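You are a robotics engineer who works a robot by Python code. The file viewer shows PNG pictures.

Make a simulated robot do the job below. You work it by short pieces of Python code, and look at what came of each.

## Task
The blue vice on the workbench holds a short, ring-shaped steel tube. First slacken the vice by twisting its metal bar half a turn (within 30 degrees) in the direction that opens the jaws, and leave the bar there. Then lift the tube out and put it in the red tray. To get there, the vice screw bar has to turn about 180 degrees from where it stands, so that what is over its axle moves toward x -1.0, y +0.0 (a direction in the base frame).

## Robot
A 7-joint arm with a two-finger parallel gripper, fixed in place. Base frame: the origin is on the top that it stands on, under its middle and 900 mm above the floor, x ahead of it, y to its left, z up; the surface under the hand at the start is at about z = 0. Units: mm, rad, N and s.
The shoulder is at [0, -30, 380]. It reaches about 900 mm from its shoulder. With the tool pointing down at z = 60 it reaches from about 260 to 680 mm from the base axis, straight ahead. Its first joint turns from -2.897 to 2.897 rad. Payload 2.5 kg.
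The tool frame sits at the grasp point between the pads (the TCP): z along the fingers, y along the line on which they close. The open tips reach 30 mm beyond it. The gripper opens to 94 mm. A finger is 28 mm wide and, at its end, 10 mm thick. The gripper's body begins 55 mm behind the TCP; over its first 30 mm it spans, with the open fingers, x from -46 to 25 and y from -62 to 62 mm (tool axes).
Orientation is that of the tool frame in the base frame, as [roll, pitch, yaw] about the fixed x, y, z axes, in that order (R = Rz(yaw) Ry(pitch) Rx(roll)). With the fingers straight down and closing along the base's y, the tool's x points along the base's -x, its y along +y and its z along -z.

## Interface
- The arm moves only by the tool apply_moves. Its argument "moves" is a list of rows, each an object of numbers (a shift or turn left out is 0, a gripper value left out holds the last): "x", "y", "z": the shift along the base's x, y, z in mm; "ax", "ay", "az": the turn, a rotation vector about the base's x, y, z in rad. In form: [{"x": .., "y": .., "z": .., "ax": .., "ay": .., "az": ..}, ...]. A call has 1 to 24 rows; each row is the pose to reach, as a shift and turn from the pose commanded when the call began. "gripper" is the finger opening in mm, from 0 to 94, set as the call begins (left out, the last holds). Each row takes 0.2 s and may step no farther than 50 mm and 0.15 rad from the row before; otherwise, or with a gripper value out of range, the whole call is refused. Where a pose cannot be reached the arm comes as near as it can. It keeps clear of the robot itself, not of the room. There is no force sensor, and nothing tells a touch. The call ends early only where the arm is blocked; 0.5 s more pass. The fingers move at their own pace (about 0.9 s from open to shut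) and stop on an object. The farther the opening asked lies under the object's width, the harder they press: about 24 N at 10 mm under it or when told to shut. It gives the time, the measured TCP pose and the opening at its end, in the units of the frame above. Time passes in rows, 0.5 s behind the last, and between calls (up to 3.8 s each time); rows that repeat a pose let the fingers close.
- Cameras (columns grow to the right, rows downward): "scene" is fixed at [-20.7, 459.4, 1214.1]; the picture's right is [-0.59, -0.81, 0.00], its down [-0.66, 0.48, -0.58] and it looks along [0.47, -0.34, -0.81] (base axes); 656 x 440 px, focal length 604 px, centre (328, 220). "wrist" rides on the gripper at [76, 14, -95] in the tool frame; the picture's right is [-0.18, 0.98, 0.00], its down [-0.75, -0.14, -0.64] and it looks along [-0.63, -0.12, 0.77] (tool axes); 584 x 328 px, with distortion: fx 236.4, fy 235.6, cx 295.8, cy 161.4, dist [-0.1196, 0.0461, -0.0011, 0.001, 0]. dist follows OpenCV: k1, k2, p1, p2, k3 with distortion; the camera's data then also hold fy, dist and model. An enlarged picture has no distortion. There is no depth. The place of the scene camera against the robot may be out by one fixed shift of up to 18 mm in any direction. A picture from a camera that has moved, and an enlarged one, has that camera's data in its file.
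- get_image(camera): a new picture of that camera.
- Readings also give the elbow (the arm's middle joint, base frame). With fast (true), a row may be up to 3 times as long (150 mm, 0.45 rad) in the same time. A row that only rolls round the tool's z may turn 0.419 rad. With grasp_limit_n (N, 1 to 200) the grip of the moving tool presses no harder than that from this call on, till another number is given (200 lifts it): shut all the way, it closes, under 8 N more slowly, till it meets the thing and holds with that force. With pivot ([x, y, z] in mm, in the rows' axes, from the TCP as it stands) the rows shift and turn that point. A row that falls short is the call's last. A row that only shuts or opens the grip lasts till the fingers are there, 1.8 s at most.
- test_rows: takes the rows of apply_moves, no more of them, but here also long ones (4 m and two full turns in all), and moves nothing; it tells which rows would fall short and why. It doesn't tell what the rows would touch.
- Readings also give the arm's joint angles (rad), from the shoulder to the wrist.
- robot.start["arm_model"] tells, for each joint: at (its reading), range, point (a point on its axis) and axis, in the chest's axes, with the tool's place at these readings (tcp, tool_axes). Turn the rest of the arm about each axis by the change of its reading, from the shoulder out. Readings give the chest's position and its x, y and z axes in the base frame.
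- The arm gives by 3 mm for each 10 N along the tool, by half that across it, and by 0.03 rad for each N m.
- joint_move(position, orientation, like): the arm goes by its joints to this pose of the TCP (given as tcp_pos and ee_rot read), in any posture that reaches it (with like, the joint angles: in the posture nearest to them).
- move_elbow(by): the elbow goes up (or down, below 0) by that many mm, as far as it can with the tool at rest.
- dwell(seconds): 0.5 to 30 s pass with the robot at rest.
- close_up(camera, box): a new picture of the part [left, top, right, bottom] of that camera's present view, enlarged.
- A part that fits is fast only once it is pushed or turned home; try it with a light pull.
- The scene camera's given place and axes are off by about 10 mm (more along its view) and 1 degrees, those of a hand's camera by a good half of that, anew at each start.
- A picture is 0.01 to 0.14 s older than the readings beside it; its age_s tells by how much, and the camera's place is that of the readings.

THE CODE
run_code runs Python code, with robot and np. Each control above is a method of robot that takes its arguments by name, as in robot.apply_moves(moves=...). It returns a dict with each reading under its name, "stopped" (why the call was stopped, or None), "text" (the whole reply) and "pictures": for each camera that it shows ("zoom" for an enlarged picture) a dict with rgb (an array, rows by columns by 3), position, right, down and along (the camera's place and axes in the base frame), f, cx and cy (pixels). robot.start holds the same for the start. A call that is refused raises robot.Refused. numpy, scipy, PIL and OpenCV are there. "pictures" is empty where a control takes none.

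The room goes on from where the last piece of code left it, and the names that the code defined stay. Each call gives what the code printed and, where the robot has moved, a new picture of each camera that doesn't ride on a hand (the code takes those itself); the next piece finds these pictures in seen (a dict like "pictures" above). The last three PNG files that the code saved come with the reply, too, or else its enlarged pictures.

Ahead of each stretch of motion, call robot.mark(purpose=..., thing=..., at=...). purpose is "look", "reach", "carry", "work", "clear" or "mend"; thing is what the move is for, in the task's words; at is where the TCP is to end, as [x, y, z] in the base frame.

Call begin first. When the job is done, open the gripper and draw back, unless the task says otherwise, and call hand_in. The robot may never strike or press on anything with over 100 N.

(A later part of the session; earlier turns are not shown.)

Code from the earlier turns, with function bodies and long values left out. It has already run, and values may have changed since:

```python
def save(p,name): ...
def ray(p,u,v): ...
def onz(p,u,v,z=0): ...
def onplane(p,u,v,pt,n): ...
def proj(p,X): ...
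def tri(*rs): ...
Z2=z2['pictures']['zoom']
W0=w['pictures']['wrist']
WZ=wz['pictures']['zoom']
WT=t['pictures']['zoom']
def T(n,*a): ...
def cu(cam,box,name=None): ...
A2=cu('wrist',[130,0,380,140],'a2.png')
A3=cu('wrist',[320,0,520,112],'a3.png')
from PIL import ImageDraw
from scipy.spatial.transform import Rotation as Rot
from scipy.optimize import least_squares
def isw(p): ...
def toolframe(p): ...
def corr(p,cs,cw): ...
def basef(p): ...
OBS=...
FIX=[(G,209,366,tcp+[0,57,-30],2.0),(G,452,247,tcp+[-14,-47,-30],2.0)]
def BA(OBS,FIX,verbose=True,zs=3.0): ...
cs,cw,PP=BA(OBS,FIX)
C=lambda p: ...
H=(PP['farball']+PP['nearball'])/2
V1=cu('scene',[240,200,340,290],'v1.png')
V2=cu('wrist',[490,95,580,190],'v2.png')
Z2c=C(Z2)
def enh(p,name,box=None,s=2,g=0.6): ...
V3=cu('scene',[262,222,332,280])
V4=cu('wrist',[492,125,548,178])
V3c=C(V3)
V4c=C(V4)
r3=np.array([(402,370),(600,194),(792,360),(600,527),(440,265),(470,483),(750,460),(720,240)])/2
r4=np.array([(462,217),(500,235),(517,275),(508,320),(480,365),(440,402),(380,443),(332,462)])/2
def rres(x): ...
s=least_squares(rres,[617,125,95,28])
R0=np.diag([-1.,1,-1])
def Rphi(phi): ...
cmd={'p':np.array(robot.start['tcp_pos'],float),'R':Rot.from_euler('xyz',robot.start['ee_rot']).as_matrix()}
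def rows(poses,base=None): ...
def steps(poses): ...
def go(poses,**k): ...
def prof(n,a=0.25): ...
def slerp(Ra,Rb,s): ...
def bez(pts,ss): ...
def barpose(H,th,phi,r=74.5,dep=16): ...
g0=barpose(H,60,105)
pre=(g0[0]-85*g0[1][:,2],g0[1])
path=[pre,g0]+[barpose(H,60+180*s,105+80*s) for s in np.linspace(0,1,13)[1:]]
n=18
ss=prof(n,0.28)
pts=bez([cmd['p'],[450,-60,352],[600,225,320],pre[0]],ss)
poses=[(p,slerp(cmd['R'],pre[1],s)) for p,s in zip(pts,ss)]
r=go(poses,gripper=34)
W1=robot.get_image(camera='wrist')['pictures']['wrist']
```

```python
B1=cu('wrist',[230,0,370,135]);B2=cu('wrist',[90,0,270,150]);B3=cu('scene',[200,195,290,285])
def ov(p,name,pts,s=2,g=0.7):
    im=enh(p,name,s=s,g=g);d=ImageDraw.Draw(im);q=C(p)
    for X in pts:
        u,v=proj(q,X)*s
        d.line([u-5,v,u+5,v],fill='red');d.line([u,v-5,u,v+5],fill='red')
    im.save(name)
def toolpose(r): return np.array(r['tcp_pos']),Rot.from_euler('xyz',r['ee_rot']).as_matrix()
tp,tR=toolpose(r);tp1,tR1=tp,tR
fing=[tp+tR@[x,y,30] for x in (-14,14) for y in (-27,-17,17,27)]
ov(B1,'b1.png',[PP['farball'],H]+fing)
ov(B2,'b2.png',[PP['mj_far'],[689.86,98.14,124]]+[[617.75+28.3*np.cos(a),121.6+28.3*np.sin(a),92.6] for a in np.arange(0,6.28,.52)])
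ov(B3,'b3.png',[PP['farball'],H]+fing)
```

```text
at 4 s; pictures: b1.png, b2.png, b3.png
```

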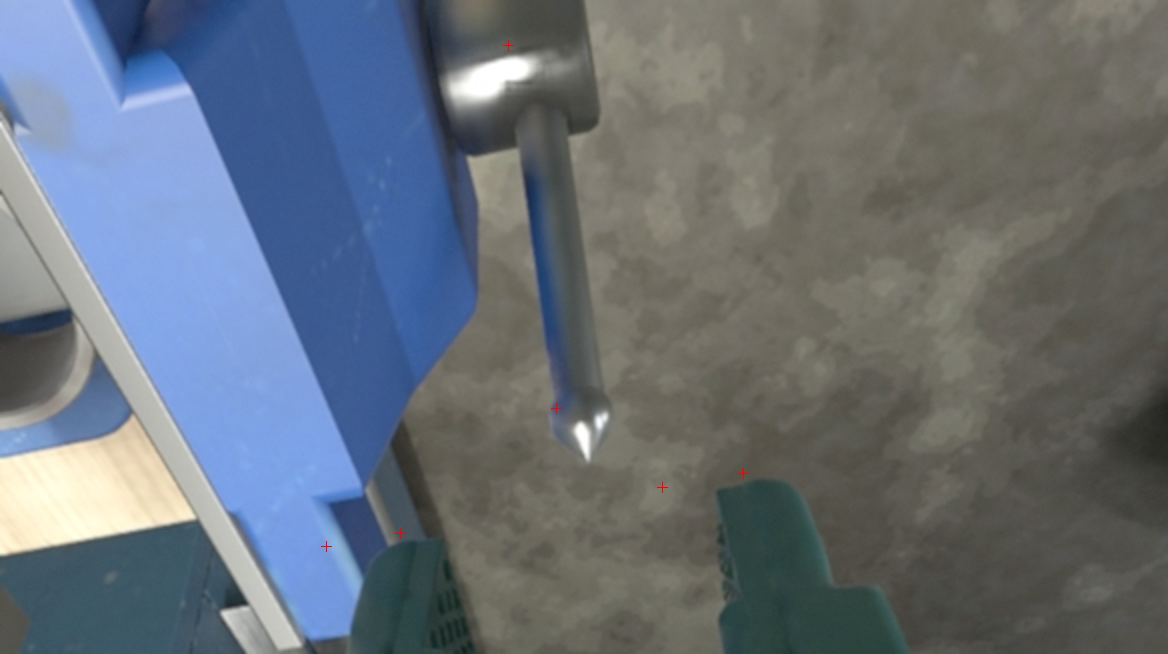

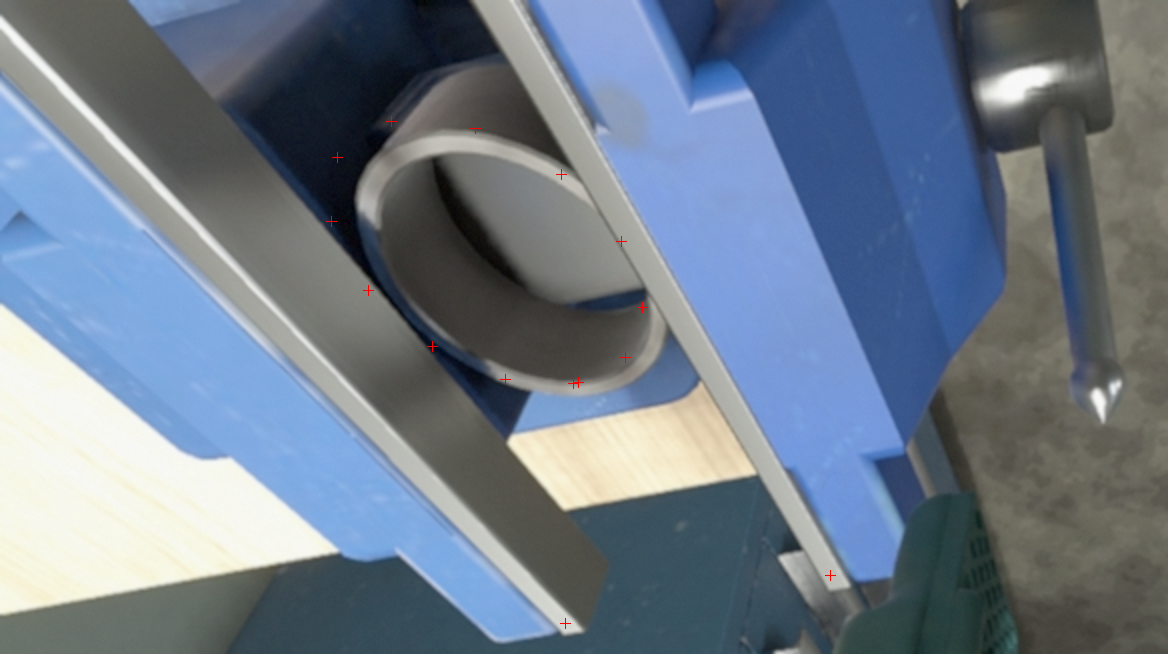

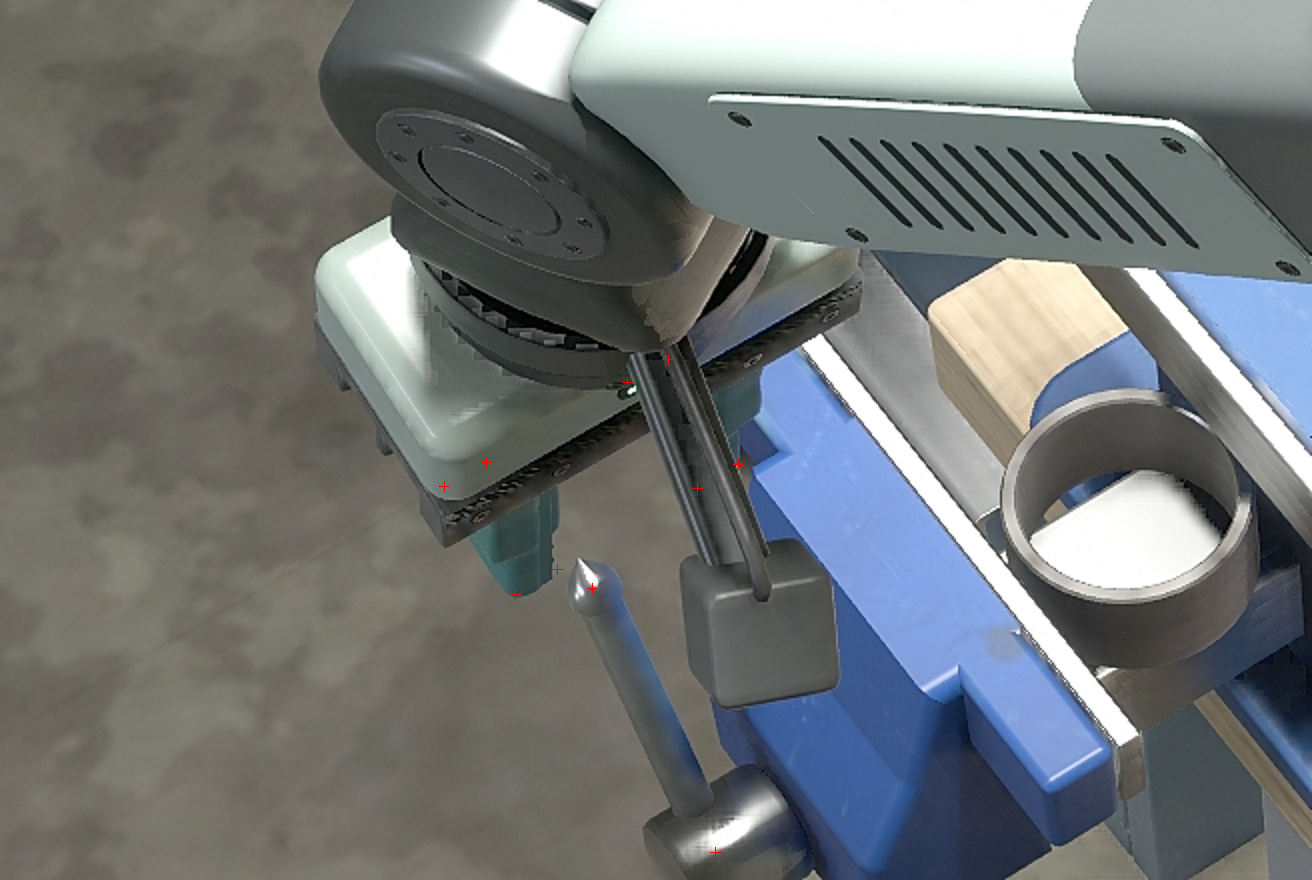

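```python
tp0,tR0=toolpose(robot.start)
OBS['farball'].append((B1,581/2,414/2))
OBS['fartip']=[(Z2,161,88),(V4,1089/2,548/2),(B1,588/2,463/2)]
OBS['mj_far']=[(V3,43/2,66/2),(WZ,354,286),(B2,851/2,588/2)]
OBS['mj_in_far']=[(V3,74/2,45/2),(B2,830/2,590/2)]
OBS['fj_far']=[(V1,294,54),(B2,584/2,630/2)]
OBS['stain']=[(V3,408/2,590/2),(V4,952/2,258/2),(B2,620/2,113/2)]
OBS['mj_near']=[(V3,617/2,730/2),(V4,1002/2,63/2)]
OBS['fj_near']=[(V3,998/2,492/2),(V4,497/2,134/2)]
OBS['k1'].append((W1,20,119.5));OBS['k2'].append((W1,7.5,58));OBS['tr_left'].append((W1,19.5,128))
B4=cu('wrist',[130,190,480,290],'b4.png')
FING=[(B1,445/2,540/2,tp1,tR1,-17),(B1,717/2,490/2,tp1,tR1,17),(WT,163,74,tp0,tR0,-47),(A3,171,267,tp0,tR0,47)]
SCR=[(W1,157,246.5,-1,0),(W1,214,242.5,-1,1),(W1,382.5,224,1,1),(W1,456,215,1,0)]
def BA2(OBS,FIX,verbose=True):
    names=list(OBS)
    X0=[tri(*[ray(C(o[0]),o[1],o[2]) for o in OBS[n]])[0] for n in names]
    def res(x):
        cs,cw=x[:6],x[6:12];zt=x[12];fx,fz,fo=x[13:16];sx,sz,sa,sb=x[16:20];X=x[20:].reshape(-1,3);r=[]
        r+=list(cs[:3]/[13,13,18])+list(cs[3:]/0.017)+list(cw[:3]/[5,5,6])+list(cw[3:]/0.009)+[zt/3,(fx-13.5)/1,(fz-29)/1,fo/0.7,(sx-25)/3,(sz+62)/10]
        for n,Xi in zip(names,X):
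            for p,u,v in OBS[n]:
                r+=list((proj(corr(p,cs,cw),Xi)-[u,v])/(p['f']/basef(p))/0.5)
            if n[0]=='k': r.append((Xi[2]-zt)/0.3)
        for p,u,v,Xi,s in FIX: r+=list((proj(corr(p,cs,cw),Xi)-[u,v])/(p['f']/basef(p))/s)
        for p,u,v,a,R,y in FING: r+=list((proj(corr(p,cs,cw),a+R@[fx,y+np.sign(y)*fo,fz])-[u,v])/(p['f']/basef(p))/0.7)
        for p,u,v,sg,k in SCR: r+=list((proj(corr(p,cs,cw),tp1+tR1@[sx,sg*(sa,sb)[k],sz])-[u,v])/1.0)
        return np.array(r)
    s=least_squares(res,np.r_[cs,cw,0,13.5,29,0,25,-62,45,25,np.ravel(X0)],loss='soft_l1',x_scale='jac')
    x=s.x;a,b=x[:6],x[6:12];Q=dict(zip(names,x[20:].reshape(-1,3)))
    sd=np.sqrt(np.diag(np.linalg.inv(s.jac.T@s.jac)))
    if verbose:
        print('cs',a[:3],np.degrees(a[3:]),'cw',b[:3],np.degrees(b[3:]),'rest',x[12:20],'cost',s.cost)
        for i,n in enumerate(names): print(n,Q[n],'sd',sd[20+3*i:23+3*i],[np.round((proj(corr(p,a,b),Q[n])-[u,v])/(p['f']/basef(p)),1).tolist() for p,u,v in OBS[n]])
        print(s.fun[-16-2*len(FIX):])
    return a,b,Q
cs,cw,PP=BA2(OBS,FIX)
d=PP['farball']-PP['nearball'];H=(PP['farball']+PP['nearball'])/2;print(np.linalg.norm(d),d,H,np.degrees(np.arctan2(d[2],d[0])))
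```

```text
cs [-1.35 -2.64 -9.21] [-0.88 -1.01  0.22] cw [-6.8   2.45  1.39] [0.07 0.11 0.17] rest [ -1.5   13.67  29.09   0.28  23.03 -62.2   39.73  21.9 ] cost 48.29920764157198
k1 [ 699.07 -229.06   -1.5 ] sd [2.6  1.58 2.21] [[-0.1, -0.1], [-0.1, 0.1], [-0.0, -0.2]]
k2 [ 617.43 -124.54   -1.47] sd [2.44 1.33 2.21] [[0.0, -0.0], [-0.1, 0.0], [0.1, -0.1]]
k3 [ 561.46 -293.8    -1.51] sd [2.59 1.42 2.22] [[0.0, -0.1], [0.1, -0.1]]
k4 [504.29  50.74  -1.5 ] sd [2.22 1.32 2.22] [[-0.1, -0.0], [-0.0, -0.1]]
k5 [ 426.65 -238.85   -1.52] sd [2.3  1.24 2.22] [[0.1, -0.2], [0.1, -0.0]]
k6 [ 430.08 -371.46   -1.51] sd [2.44 1.37 2.22] [[0.2, -0.1], [0.1, 0.0]]
k7 [ 433.3  -410.36   -1.5 ] sd [2.48 1.4  2.22] [[-0.1, -0.0], [-0.0, -0.0]]
k8 [394.86  70.46  -1.52] sd [2.12 1.39 2.22] [[0.1, 0.0], [0.1, 0.1]]
k9 [467.55   4.22  -1.52] sd [2.19 1.29 2.22] [[0.1, -0.0], [0.1, 0.1]]
farball [657.17 234.81 111.89] sd [2.21 0.76 2.54] [[0.5, 0.3], [-0.0, -0.3], [0.1, 0.3]]
nearball [583.63 236.2  -18.36] sd [2.46 1.53 2.95] [[-0.1, -0.4], [-0.0, -0.4]]
bolt [552.71   7.62  21.02] sd [2.52 1.47 3.35] [[0.2, 0.9], [-0.0, 0.7]]
fj_near [549.42  97.39 124.5 ] sd [2.07 1.27 2.44] [[0.0, 0.1], [-0.0, 0.1]]
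tr_left [ 721.8  -245.89   19.6 ] sd [3.18 2.94 4.03] [[-2.8, 0.9], [-0.7, -1.1], [-0.1, 11.6]]
gt1 [ 441.06 -172.67   37.81] sd [2.32 1.15 3.16] [[0.0, 0.1], [0.0, 0.0]]
gt2 [441.49  17.18  37.58] sd [2.13 1.27 2.65] [[0.0, 0.0], [0.0, 0.0]]
hole [ 341.44 -276.77   38.26] sd [2.29 1.22 4.07] [[0.2, 0.1], [0.1, 0.1]]
mj_near [549.34 162.05 124.67] sd [2.07 1.28 2.42] [[-0.0, -0.1], [0.0, -0.0]]
mj_far [694.09 166.3  122.57] sd [2.15 1.01 2.35] [[-0.1, -0.7], [0.1, 0.1], [-0.0, -0.3]]
fartip [661.92 234.69 119.76] sd [2.21 0.76 2.5 ] [[-0.3, -0.1], [0.0, 0.1], [-0.1, -0.1]]
mj_in_far [691.4  162.27 125.13] sd [4.27 2.08 4.44] [[-0.1, -0.0], [-0.0, -0.0]]
fj_far [690.87  97.88 125.31] sd [3.06 2.15 3.15] [[0.0, 0.0], [0.0, 0.0]]
stain [585.45 173.12 124.91] sd [1.96 0.87 2.34] [[-0.1, -0.1], [0.0, -0.2], [-0.0, 0.0]]
[-0.75  0.28 -0.55  0.53 -1.44 -0.86 -2.19  0.02  4.29  0.03  4.16  0.79
 -0.14  0.26 -0.01 -0.1   0.06  0.48 -0.2  -0.66]
149.5804017202091 [ 73.54  -1.39 130.25] [620.4  235.51  46.76] 60.55026842654004
at 4 s; pictures: b4.png
```

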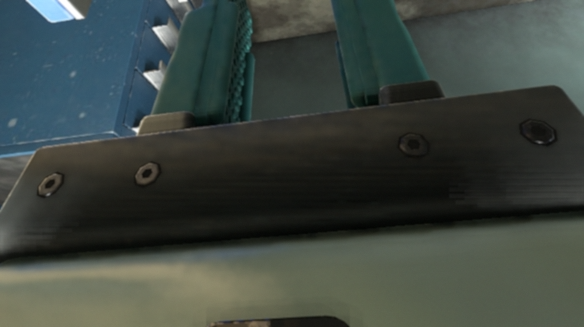

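```python
np.set_printoptions(precision=3,suppress=True)
for p,a,R in ((W0,tp0,tR0),(W1,tp1,tR1)): print(R.T@(p['position']-a),(R.T@toolframe(p)).ravel())
OBS['tr_left']=OBS['tr_left'][:2]
F1=cu('wrist',[240,80,370,150]);enh(F1,'f1.png',g=0.6)
enh(WT,'f2.png',g=0.6);enh(A3,'f3.png',g=0.6)
```

```text
[ 76.68   14.865 -96.086] [-0.187 -0.754 -0.63   0.983 -0.144 -0.119 -0.001 -0.641  0.768]
[ 75.533  17.101 -94.953] [-0.184 -0.754 -0.631  0.983 -0.141 -0.119  0.001 -0.642  0.767]
at 4 s; pictures: f1.png, f2.png, f3.png
```

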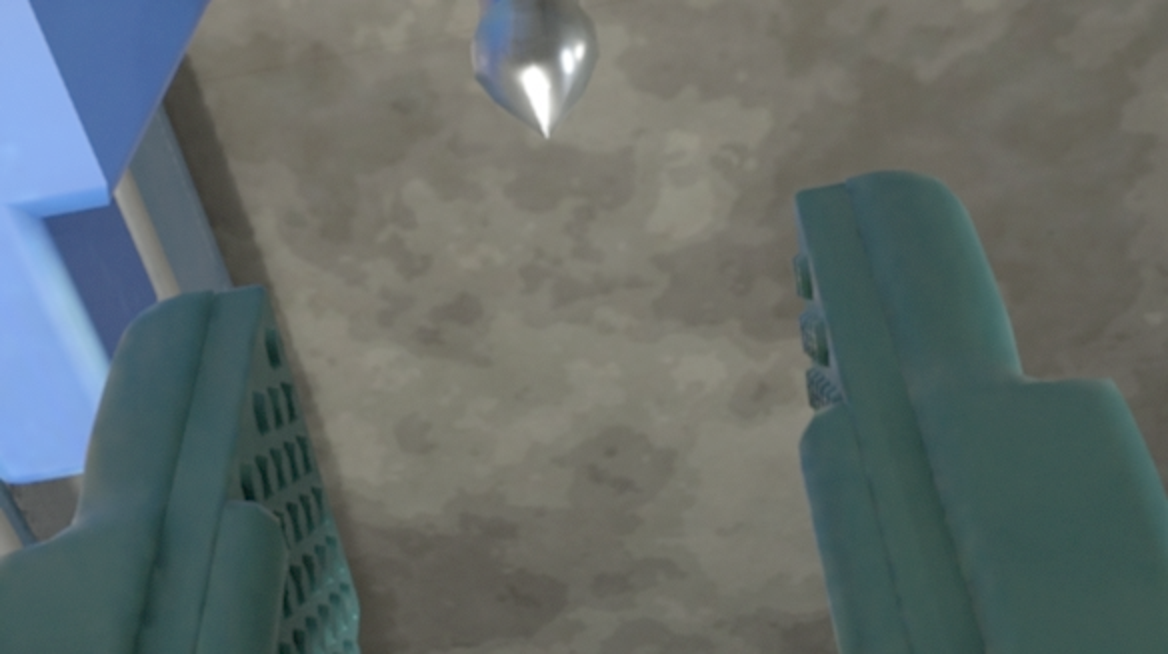

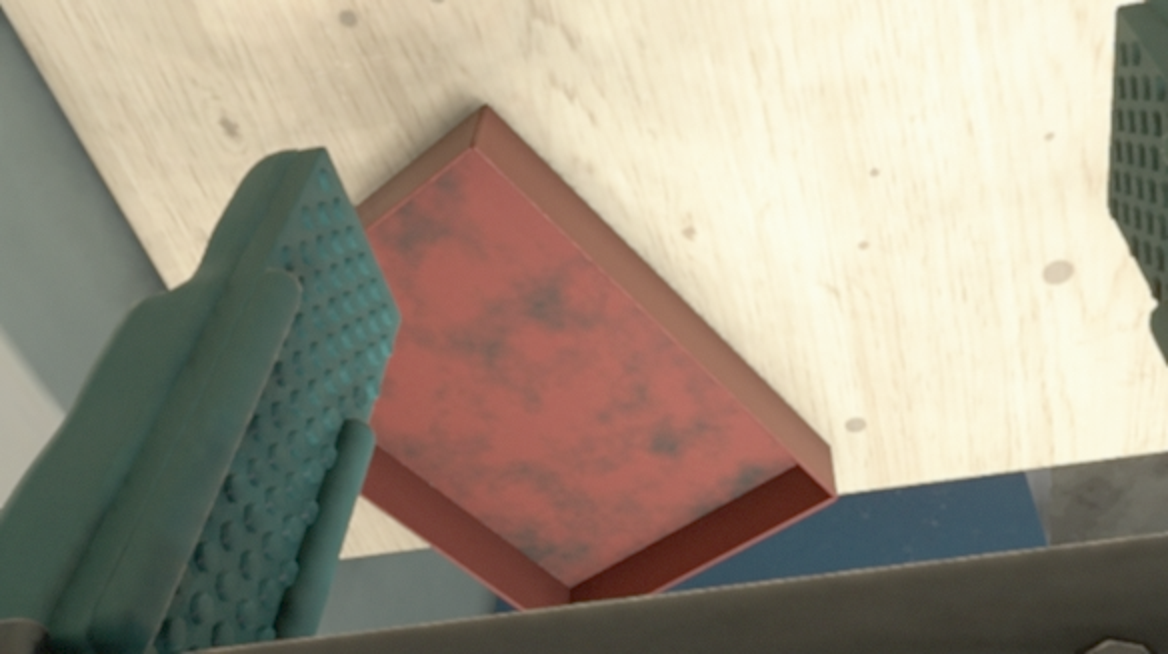

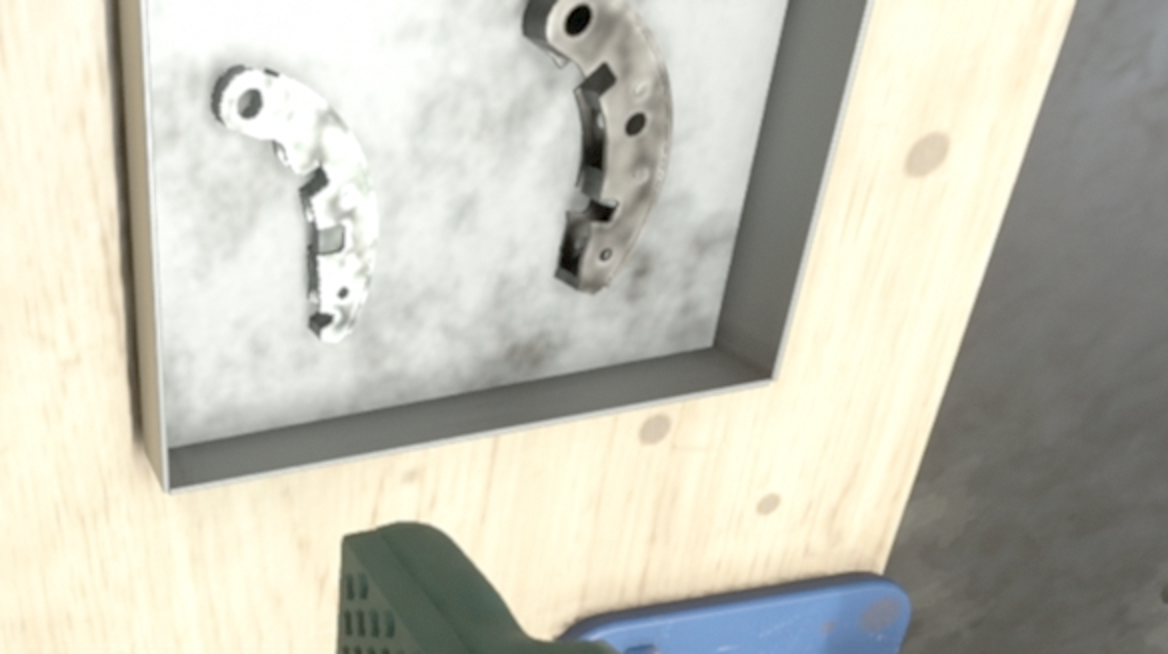

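```python
g=robot.get_image(camera='wrist')
print({k:v for k,v in g.items() if k!='pictures'})
print({k:v for k,v in g['pictures']['wrist'].items() if k!='rgb'})
print(cmd, Rot.from_matrix(cmd['R']).as_euler('xyz'))
AM=robot.start['arm_model']
def fk(q):
    Tm=np.eye(4);pts=[]
    for a0,p,ax,qq in zip(AM['at'],AM['point'],AM['axis'],q):
        ax=np.array(ax)/np.linalg.norm(ax);Rr=Rot.from_rotvec(ax*(qq-a0)).as_matrix();M=np.eye(4);M[:3,:3]=Rr;M[:3,3]=np.array(p)-Rr@p
        pts.append((Tm@np.r_[p,1])[:3]+[0,0,380]);Tm=Tm@M
    return (Tm@np.r_[AM['tcp'],1])[:3]+[0,0,380],Tm[:3,:3]@np.array(AM['tool_axes']).T,np.array(pts)
print(fk(r['joint angles'])[:2]);print(fk(robot.start['joint angles'])[:2])
print(B1['position'],F1['position'])
```

```text
{'stopped': None, 'text': 'taken', 'taken': ''}
{'position': array([532.7, 253.3, 282.7]), 'right': array([0.182, 0.982, 0.044]), 'down': array([ 0.568, -0.142,  0.811]), 'along': array([ 0.803, -0.123, -0.584]), 'f': 236.4, 'cx': 295.8, 'cy': 161.4, 'fy': 235.6, 'dist': array([-0.12 ,  0.046, -0.001,  0.001,  0.   ]), 'model': 'radial', 'age_s': 0.024}
{'p': array([629.829, 235.681, 208.81 ]), 'R': array([[-0.966,  0.   ,  0.259],
       [ 0.   ,  1.   ,  0.   ],
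       [-0.259,  0.   , -0.966]])} [3.142 0.262 3.142]
(array([630.185, 237.059, 208.766]), array([[-0.968,  0.003,  0.253],
       [ 0.002,  1.   , -0.002],
       [-0.253, -0.002, -0.968]]))
(array([ 344.66 , -246.547,  353.188]), array([[-1.   , -0.001,  0.   ],
       [-0.001,  1.   ,  0.001],
       [-0.   ,  0.001, -1.   ]]))
[532.7 253.3 282.7] [532.7 253.3 282.7]
at 4 s; pictures: none, as the robot has not moved
```

```python
MP=np.array([76,14.5,-95.3]);MR=Rot.from_matrix([tR0.T@toolframe(W0),tR1.T@toolframe(W1)]).mean().as_matrix()
def avgpose(r,W,c=None):
    a,R=toolpose(r);f=fk(r['joint angles']);Rc=toolframe(W)@MR.T
    Rm=Rot.from_matrix([R,f[1],Rc]).mean().as_matrix()
    ps=[a,f[0],W['position']-Rm@MP]+([c] if c is not None else [])
    print('pose estimates',np.round(ps,1).tolist())
    return np.mean(ps,0),Rm
def tie(ps,a,R):
    for p in ps:
        p['position']=a+R@MP;p['right'],p['down'],p['along']=(R@MR).T
tp0,tR0=avgpose(robot.start,W0);tp1,tR1=avgpose(r,W1,cmd['p'])
tie([W0,WZ,WT,A2,A3,V2,V4],tp0,tR0);tie([W1,B1,B2,B4,F1],tp1,tR1)
FING=[(F1,263/2,287/2,tp1,tR1,-17),(F1,796/2,192/2,tp1,tR1,17),(WT,163,74,tp0,tR0,-47),(A3,171,268,tp0,tR0,47)]
OBS['farball'][-1]=(F1,535/2,50/2);OBS['fartip'][-1]=(F1,546/2,139/2)
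np.set_printoptions(precision=2,suppress=True)
cs,cw,PP=BA2(OBS,FIX)
d=PP['farball']-PP['nearball'];H=(PP['farball']+PP['nearball'])/2;print(np.linalg.norm(d),d,H,np.degrees(np.arctan2(d[2],d[0])))
print('tool',tp1,'ball in tool',tR1.T@(PP['farball']-tp1))
print('hub check',proj(C(B1),H)*2, 'bar root',proj(C(B1),H+d/np.linalg.norm(d)*13)*2)
```

```text
pose estimates [[343.5, -246.8, 351.9], [344.7, -246.5, 353.2], [342.8, -246.4, 352.6]]
pose estimates [[629.6, 235.7, 209.8], [630.2, 237.1, 208.8], [630.2, 238.3, 209.6], [629.8, 235.7, 208.8]]
cs [-2.55  0.5  -7.02] [-0.76 -0.98  0.19] cw [-4.61  2.51  0.24] [0.07 0.09 0.11] rest [  0.2   13.51  29.24   0.6   25.53 -64.59  38.37  21.15] cost 7.284873591182773
k1 [ 698.13 -227.19    0.21] sd [2.06 1.42 1.67] [[-0.2, 0.0], [-0.1, -0.0], [-0.0, -0.0]]
k2 [ 616.62 -122.85    0.22] sd [1.88 1.15 1.66] [[-0.0, 0.1], [-0.1, -0.1], [0.0, 0.1]]
k3 [ 561.36 -291.98    0.2 ] sd [2.15 1.24 1.68] [[-0.0, -0.1], [-0.0, -0.1]]
k4 [503.84  51.73   0.21] sd [1.71 1.14 1.67] [[-0.1, 0.0], [-0.1, -0.1]]
k5 [ 426.8  -237.19    0.19] sd [1.86 1.06 1.68] [[0.1, -0.2], [0.1, -0.1]]
k6 [ 430.41 -369.58    0.19] sd [2.01 1.2  1.68] [[0.1, -0.1], [0.1, -0.0]]
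k7 [ 433.67 -408.43    0.2 ] sd [2.07 1.26 1.68] [[-0.2, -0.0], [-0.1, -0.1]]
k8 [394.71  71.32   0.18] sd [1.62 1.21 1.67] [[0.2, 0.0], [0.1, 0.1]]
k9 [467.27   5.32   0.18] sd [1.7  1.11 1.67] [[0.1, -0.0], [0.1, 0.1]]
farball [656.32 235.57 113.29] sd [1.71 0.51 2.13] [[0.4, 0.2], [-0.0, -0.1], [0.1, 0.1]]
nearball [582.69 236.59 -16.57] sd [1.92 1.36 2.5 ] [[-0.1, -0.3], [-0.0, -0.3]]
bolt [552.06   8.75  22.88] sd [2.1  1.32 3.03] [[0.2, 0.9], [-0.0, 0.7]]
fj_near [548.69  98.4  125.89] sd [1.63 1.1  1.99] [[0.0, 0.1], [-0.0, 0.1]]
tr_left [ 709.26 -242.46   37.17] sd [2.95 1.56 3.43] [[-0.0, 0.1], [-0.0, 0.1]]
gt1 [ 440.99 -171.06   39.66] sd [1.91 0.96 2.81] [[0.0, 0.0], [0.0, 0.0]]
gt2 [441.23  18.27  39.22] sd [1.66 1.09 2.19] [[0.0, 0.0], [0.0, 0.0]]
hole [ 341.86 -275.06   39.77] sd [1.88 1.07 3.73] [[0.1, 0.1], [0.0, 0.1]]
mj_near [548.55 162.87 125.99] sd [1.63 1.12 1.97] [[-0.0, -0.1], [0.0, -0.1]]
mj_far [692.72 167.24 123.82] sd [1.66 0.8  1.93] [[-0.1, -0.6], [0.1, 0.1], [-0.0, -0.2]]
fartip [660.55 235.3  121.02] sd [1.72 0.51 2.09] [[-0.2, -0.0], [0.0, 0.1], [-0.1, -0.1]]
mj_in_far [690.79 162.83 125.55] sd [3.97 1.99 4.18] [[-0.1, -0.0], [-0.0, -0.0]]
fj_far [690.08  98.6  125.96] sd [2.67 2.05 2.8 ] [[0.1, 0.1], [0.0, 0.0]]
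stain [584.54 174.03 126.1 ] sd [1.4  0.64 1.85] [[-0.1, -0.1], [0.0, -0.2], [-0.0, 0.0]]
[-0.42  0.1  -0.21  0.37  0.5  -0.02 -0.43  0.38 -0.56 -0.44  0.16  0.15
 -0.02  0.29  0.08 -0.08  0.13  0.46 -0.11 -0.71]
149.2903371928677 [ 73.64  -1.03 129.86] [619.51 236.08  48.36] 60.44473844044277
tool [629.95 236.69 209.25] ball in tool [-1.36 -0.85 99.51]
hub check [534.2   53.72] bar root [542.35 114.94]
at 4 s; pictures: none, as the robot has not moved
```

```python
H=np.array([619.5,235.4,48.2]);TH0=60.4;RB=74.0;DEP=14
g0=barpose(H,TH0,105,RB,DEP);print(g0[0])
ss=prof(5,0.4);poses=[(cmd['p']+(g0[0]-cmd['p'])*s,g0[1]) for s in ss]
robot.mark(purpose='reach',thing='vice screw bar',at=[float(v) for v in g0[0]])
r=go(poses,gripper=28)
r=go([g0],gripper=0)
W2=robot.get_image(camera='wrist')['pictures']['wrist'];enh(W2,'w2.png',g=0.8)
F2=cu('wrist',[220,40,380,180]);enh(F2,'f2.png',g=0.6)
```

```text
[652.43 235.4  126.07]
t: 5.5
tcp_pos: [654.2, 233.7, 126.8]
ee_rot: [3.136, 0.259, 3.136]
width: 27.9
joint angles: [-0.389, 1.246, 0.058, 0.869, -0.211, 0.796, 0.538]
elbow: [328.4, 106.7, 460.6]
joints allow a turn about the tool's z of: [2.793, -3.84]
chest position: [-0.3, -0.4, 381.2]
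chest axes: [[1.0, 0.0, 0.0], [0.0, 1.0, 0.0], [0.0, 0.0, 1.0]]
t: 6.3
tcp_pos: [652.6, 234.5, 127.5]
ee_rot: [3.135, 0.26, 3.136]
width: 12.0
joint angles: [-0.391, 1.246, 0.058, 0.867, -0.211, 0.794, 0.538]
elbow: [328.1, 109.8, 462.6]
joints allow a turn about the tool's z of: [2.793, -3.84]
chest position: [-0.3, -0.4, 381.2]
chest axes: [[1.0, 0.0, 0.0], [0.0, 1.0, 0.0], [0.0, 0.0, 1.0]]
at 6 s; pictures: scene, w2.png, f2.png
```

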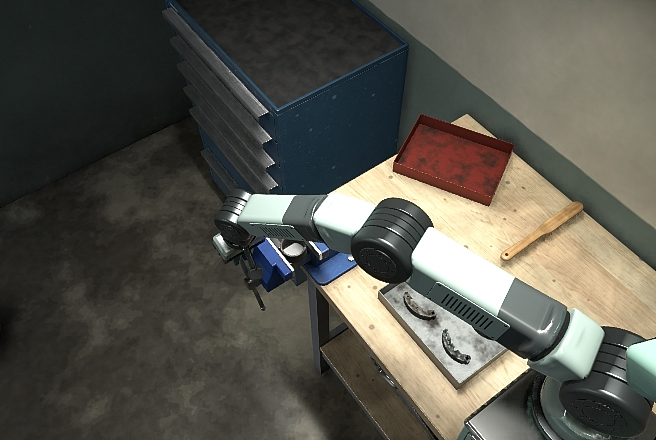

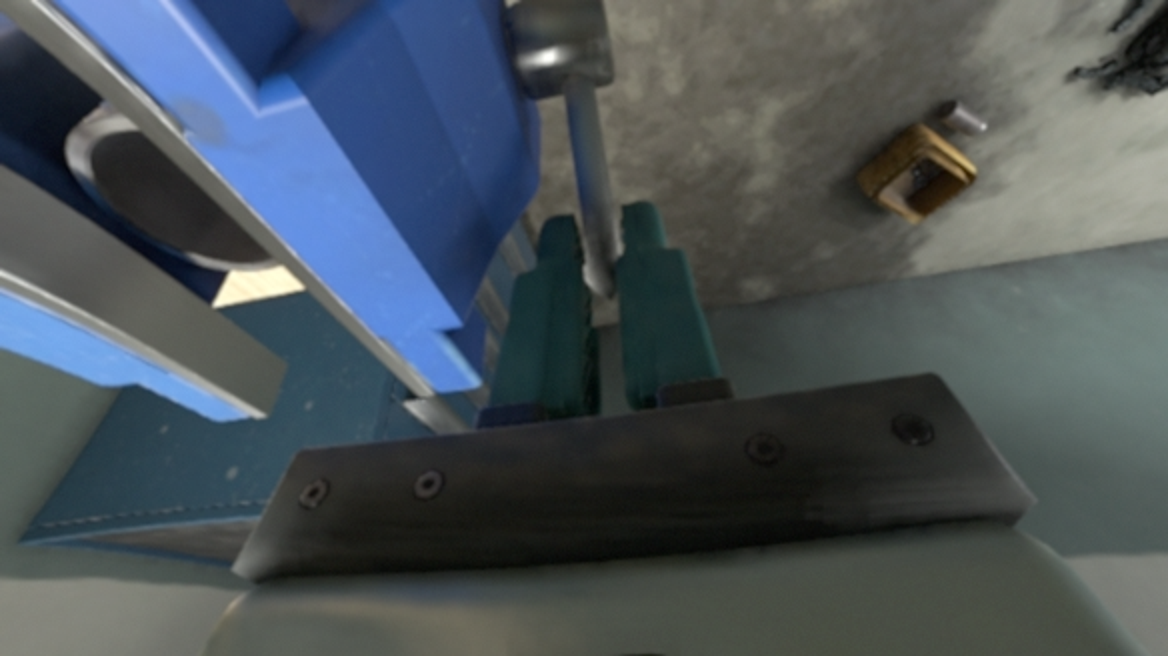

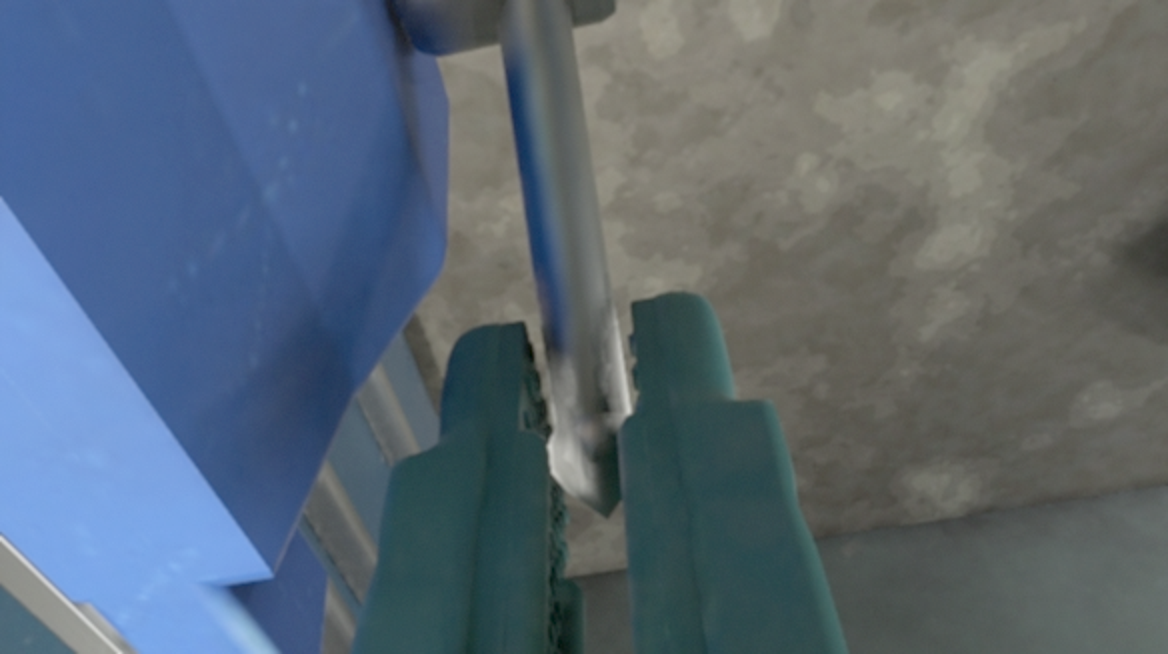

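```python
ss=prof(24,0.2)
poses=[barpose(H+[0,1.5*s,0],TH0+180*s,105+80*(1.4*s-0.4*s*s),RB,DEP) for s in ss]
print(steps(poses).max(0));print(robot.test_rows(moves=rows(poses))['text'])
robot.mark(purpose='work',thing='vice screw bar',at=[float(v) for v in poses[-1][0]])
r=go(poses)
W3=robot.get_image(camera='wrist')['pictures']['wrist'];enh(W3,'w3.png',g=0.7)
S3=cu('scene',[215,205,345,330]);enh(S3,'s3.png')
print(cmd['p'])
```

```text
[12.35  0.09]
every row is in reach
t: 12.6
tcp_pos: [567.5, 239.3, -19.2]
ee_rot: [-0.021, 1.487, -0.017]
width: 12.0
joint angles: [-0.887, 1.803, -0.353, 1.192, 0.983, -1.295, 0.082]
elbow: [229.2, 230.6, 263.4]
joints allow a turn about the tool's z of: [3.84, -3.142]
chest position: [-0.3, -0.4, 381.2]
chest axes: [[1.0, 0.0, -0.0002], [0.0, 1.0, 0.0], [0.0002, 0.0, 1.0]]
[569.   236.9  -17.36]
at 13 s; pictures: scene, w3.png, s3.png
```

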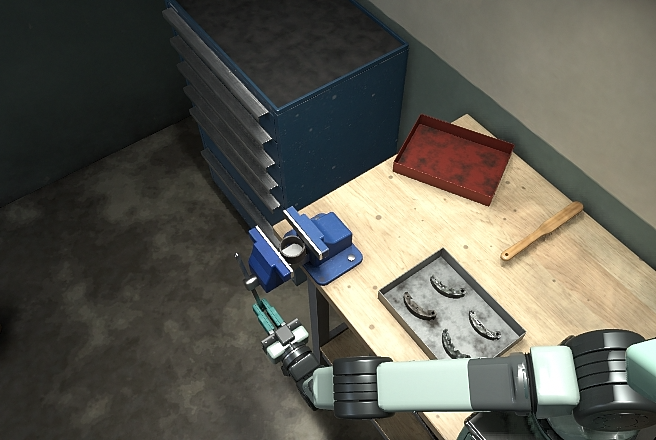

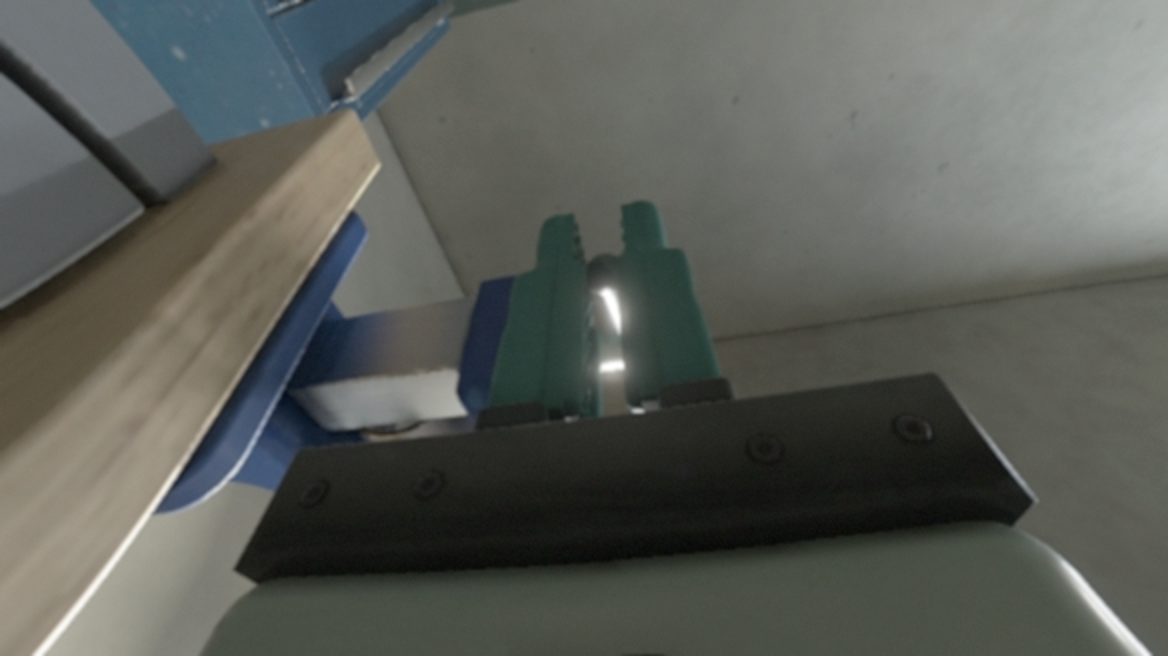

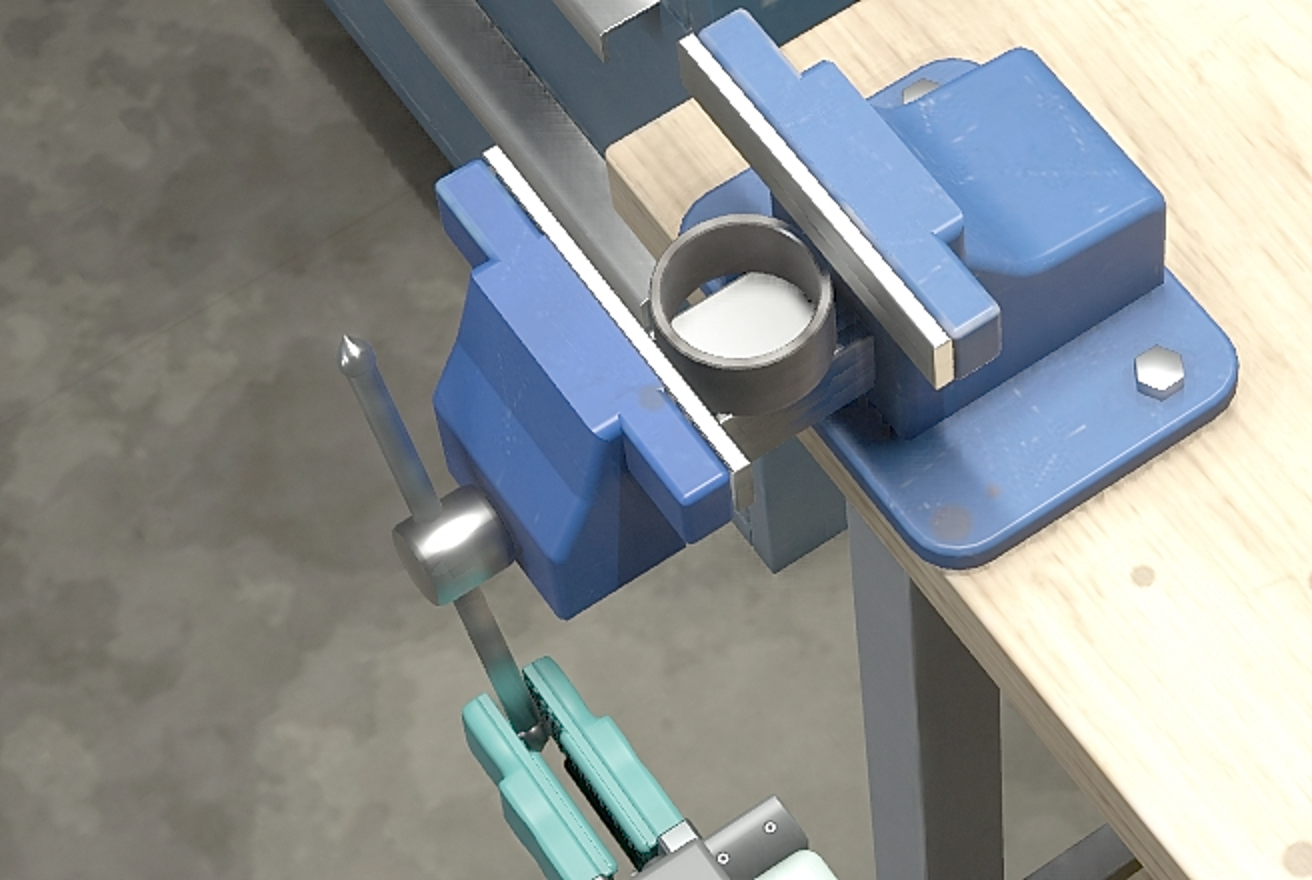

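```python
S3c=C(S3)
mj=onz(S3c,750/2,464/2,126);print('moving jaw',mj,'was',PP['mj_near'])
dy=mj[1]-PP['mj_near'][1]
a=onplane(S3c,346/2,335/2,[0,235.5+dy,0],[0,1,0]);b=onplane(S3c,534/2,736/2,[0,235.5+dy,0],[0,1,0]);print(a,b,np.degrees(np.arctan2((a-b)[2],(a-b)[0])))
V5=cu('scene',[262,222,332,280]);enh(V5,'v5.png')
r2=np.array([(356,205),(368,163),(400,139),(450,130),(510,140),(560,166),(667,325),(655,362),(620,387),(570,395),(520,387),(470,368),(420,325),(378,270)])/2
def rres(x):
    return [np.linalg.norm(onz(C(p),u,v,x[2])[:2]-x[:2])-x[3] for p,rr in ((V3,r3),(V4,r4),(B2,r2)) for u,v in rr]
s=least_squares(rres,[617,125,95,28]);print('tube before',s.x,s.fun)
```

```text
moving jaw [548.14 165.9  126.  ] was [548.55 162.87 125.99]
[662.34 238.53 119.11] [581.82 238.53 -21.28] 60.161837700835335
tube before [619.32 121.8   93.68  28.43] [-0.25  0.19  0.31  0.6   0.07 -0.9   0.68 -1.5   0.39  0.19 -0.45 -0.48
 -0.02  0.02  0.71  0.13  0.05  0.28  0.1   0.03  0.16 -0.41 -0.15  0.2
  0.03  0.13  0.37  1.03 -0.63 -0.87]
at 13 s; pictures: v5.png
```

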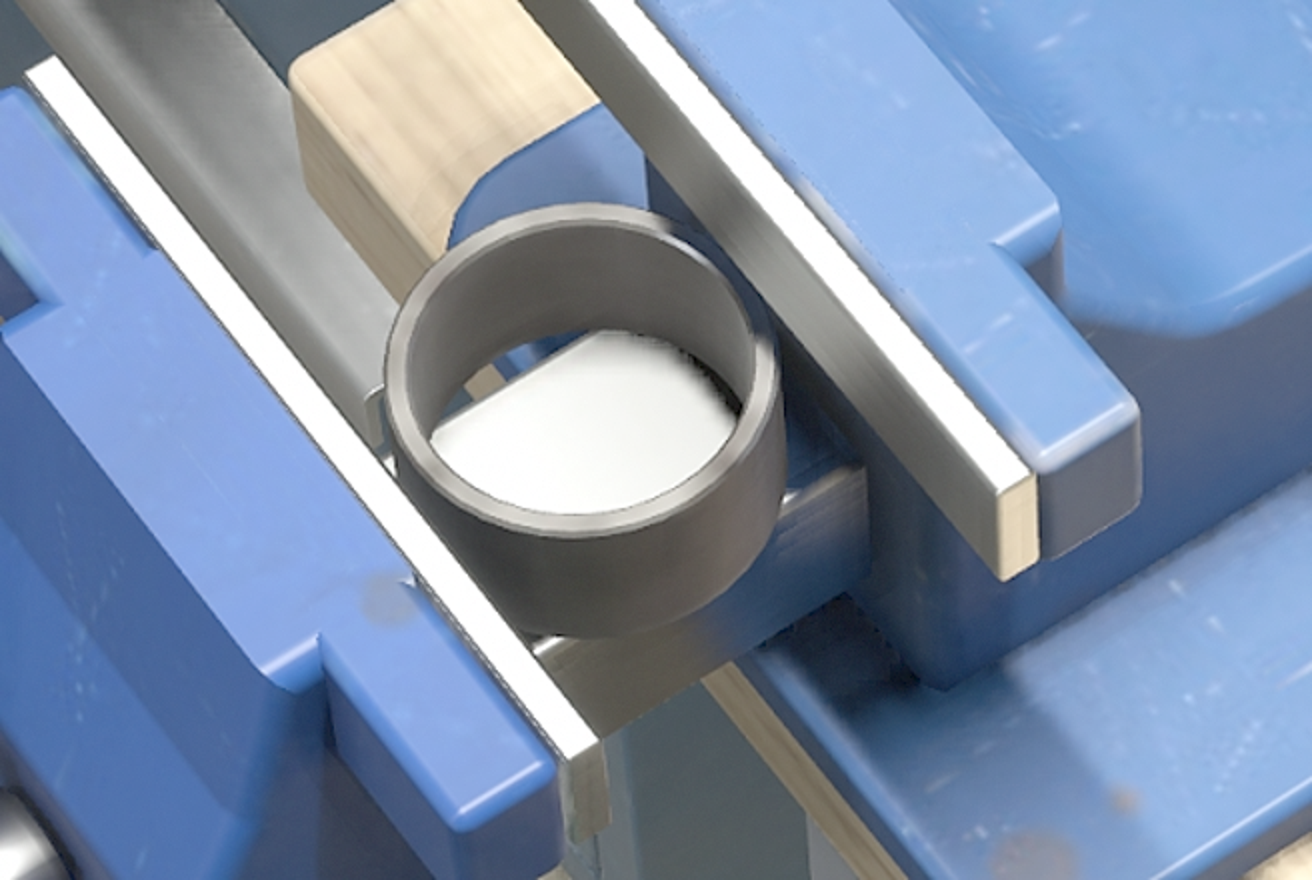

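```python
TUBE=np.array([619.3,124.8,78.]);LEAN=12
Rz=lambda a:Rot.from_rotvec([0,0,np.radians(a)]).as_matrix()
Rg=Rot.from_rotvec([-np.radians(LEAN),0,0]).as_matrix()@Rz(-90)@R0
print(Rg)
pg=TUBE-17*Rg[:,2];ppre=pg-85*Rg[:,2];print(pg,ppre)
BOX={'mj':([548,165.9,99],[692,189,126]),'mjbody':([583,170,26],[656,200,126]),'mjlow':([583,170,26],[656,218,90]),'fj':([548,73,99],[692,98.5,126]),'fjbody':([580,-20,0],[660,93,126]),
 'slide':([597,90,24],[641,172,62]),'bench':([100,-700,-40],[755,102,0]),'gtray':([160,-172,0],[442,20,40]),'barup':([612,231,40],[666,246,122]),'cab':([790,-500,-900],[1400,90,200])}
def boxpts(lo,hi,st=6):
    g=np.meshgrid(*[np.linspace(a,b,max(2,int((b-a)/st)+1)) for a,b in zip(lo,hi)]);return np.stack([x.ravel() for x in g],1)
def handpts(wd):
    h=wd/2
    return {'fing':np.vstack([boxpts([-14,h,8],[14,h+10,30]),boxpts([-14,-h-10,8],[14,-h,30]),boxpts([-15,h,-55],[15,h+20,8]),boxpts([-15,-h-20,-55],[15,-h,8])]),
      'body':boxpts([-46,-62,-130],[25,62,-55],9),'cam':boxpts([60,-12,-135],[105,36,-78],9)}
def clear(poses,wd,skip=()):
    hp=handpts(wd);out=[]
    for p,R in poses:
        best=(1e9,)
        for hn,q in hp.items():
            X=q@R.T+p
            for bn,(lo,hi) in BOX.items():
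                if bn in skip: continue
                dd=np.linalg.norm(np.maximum(0,np.maximum(np.array(lo)-X,X-np.array(hi))),axis=1).min()
                if dd<best[0]: best=(round(float(dd)),hn,bn)
        out.append(best)
    return out
n=22;ss=prof(n,0.18)
pts=bez([cmd['p'],[455,242,-35],[440,235,150],[560,175,290],ppre],ss)
sr=np.clip((ss-0.05)/0.92,0,1)
tr=[(p,slerp(cmd['R'],Rg,s)) for p,s in zip(pts,sr)]
print(steps(tr).max(0));
for (p,_),c in zip(tr,clear(tr,80)): print(p,c)
dn=[(ppre+(pg-ppre)*s,Rg) for s in prof(5,.4)];print(clear(dn,80))
print(robot.test_rows(moves=rows(tr+[dn[-1]]))['text'])
```

```text
[[-0.    1.    0.  ]
 [ 0.98  0.   -0.21]
 [-0.21 -0.   -0.98]]
[619.3  128.33  94.63] [619.3  146.01 177.77]
[20.98  0.11]
[564.91 237.08 -17.9 ] (27, 'fing', 'mjbody')
[553.17 237.54 -18.37] (28, 'fing', 'mjlow')
[535.88 238.   -15.58] (34, 'fing', 'mjbody')
[517.5  237.94  -6.4 ] (46, 'fing', 'mjbody')
[502.9  237.03   8.52] (59, 'fing', 'mjbody')
[492.98 235.26  26.88] (66, 'fing', 'mjlow')
[487.18 232.75  46.86] (64, 'fing', 'mjlow')
[484.73 229.61  67.45] (60, 'fing', 'mjlow')
[485.03 225.88  88.09] (53, 'fing', 'mj')
[487.7  221.6  108.45] (44, 'fing', 'mj')
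[492.5  216.76 128.3 ] (35, 'fing', 'mj')
[499.3  211.34 147.39] (35, 'fing', 'mj')
[508.09 205.29 165.45] (39, 'fing', 'mj')
[518.94 198.53 182.08] (43, 'fing', 'mjbody')
[532.01 190.95 196.62] (49, 'fing', 'mjbody')
[547.45 182.46 207.93] (51, 'fing', 'mj')
[565.14 173.14 214.04] (51, 'fing', 'mj')
[583.65 163.68 212.49] (49, 'fing', 'mj')
[599.97 155.52 203.12] (42, 'fing', 'mj')
[611.19 149.98 190.84] (33, 'fing', 'mj')
[617.36 146.96 181.3 ] (26, 'fing', 'mj')
[619.3  146.01 177.77] (23, 'fing', 'mj')
[(18, 'fing', 'mj'), (16, 'fing', 'mj'), (16, 'fing', 'mj'), (15, 'fing', 'mj'), (15, 'fing', 'mj')]
every row is in reach
at 13 s; pictures: scene
```

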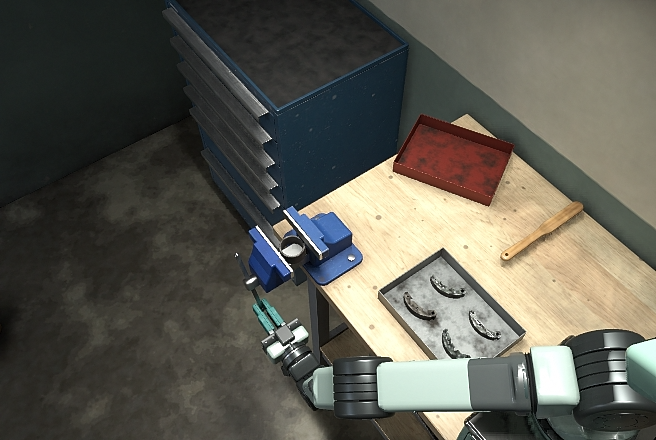

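```python
robot.mark(purpose='clear',thing='vice screw bar',at=[float(v) for v in cmd['p']])
r=go([(cmd['p'],cmd['R'])],gripper=32)
assert r['width']>25
robot.mark(purpose='reach',thing='steel tube',at=[float(v) for v in pg])
r=go(tr,gripper=80)
W4=robot.get_image(camera='wrist')['pictures']['wrist'];enh(W4,'w4.png',g=0.7)
T1=cu('wrist',[190,10,410,170]);S4=cu('scene',[215,195,345,320]);enh(S4,'s4.png')
tp4,tR4=avgpose(r,W4,cmd['p']);tie([W4,T1],tp4,tR4)
ov(T1,'t1.png',[[619.3+28.4*np.cos(a),124.8+28.4*np.sin(a),93.7] for a in np.arange(0,6.28,.52)]+[[x,y,z_] for x in (580,620,660) for y,z_ in ((98.5,126),(98.5,100),(165.9,126))])
```

```text
t: 13.2
tcp_pos: [571.1, 236.4, -15.9]
ee_rot: [0.057, 1.483, 0.06]
width: 32.0
joint angles: [-0.883, 1.798, -0.358, 1.196, 0.979, -1.297, 0.091]
elbow: [231.4, 229.1, 264.7]
joints allow a turn about the tool's z of: [3.84, -3.142]
chest position: [-0.3, -0.4, 381.2]
chest axes: [[1.0, 0.0, 0.0], [0.0, 1.0, 0.0], [0.0, 0.0, 1.0]]
t: 17.9
tcp_pos: [619.3, 144.4, 178.9]
ee_rot: [-3.137, 0.211, 1.569]
width: 79.7
joint angles: [-0.155, 1.206, 0.476, 0.867, 2.47, -1.276, -0.956]
elbow: [346.9, 43.5, 479.8]
joints allow a turn about the tool's z of: [4.014, -2.094]
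chest position: [-0.3, -0.4, 381.2]
chest axes: [[1.0, 0.0, 0.0], [0.0, 1.0, 0.0], [0.0, 0.0, 1.0]]
pose estimates [[619.3, 144.4, 178.9], [619.7, 145.0, 178.9], [617.4, 146.4, 179.3], [619.3, 146.0, 177.8]]
at 18 s; pictures: scene, w4.png, s4.png, t1.png
```

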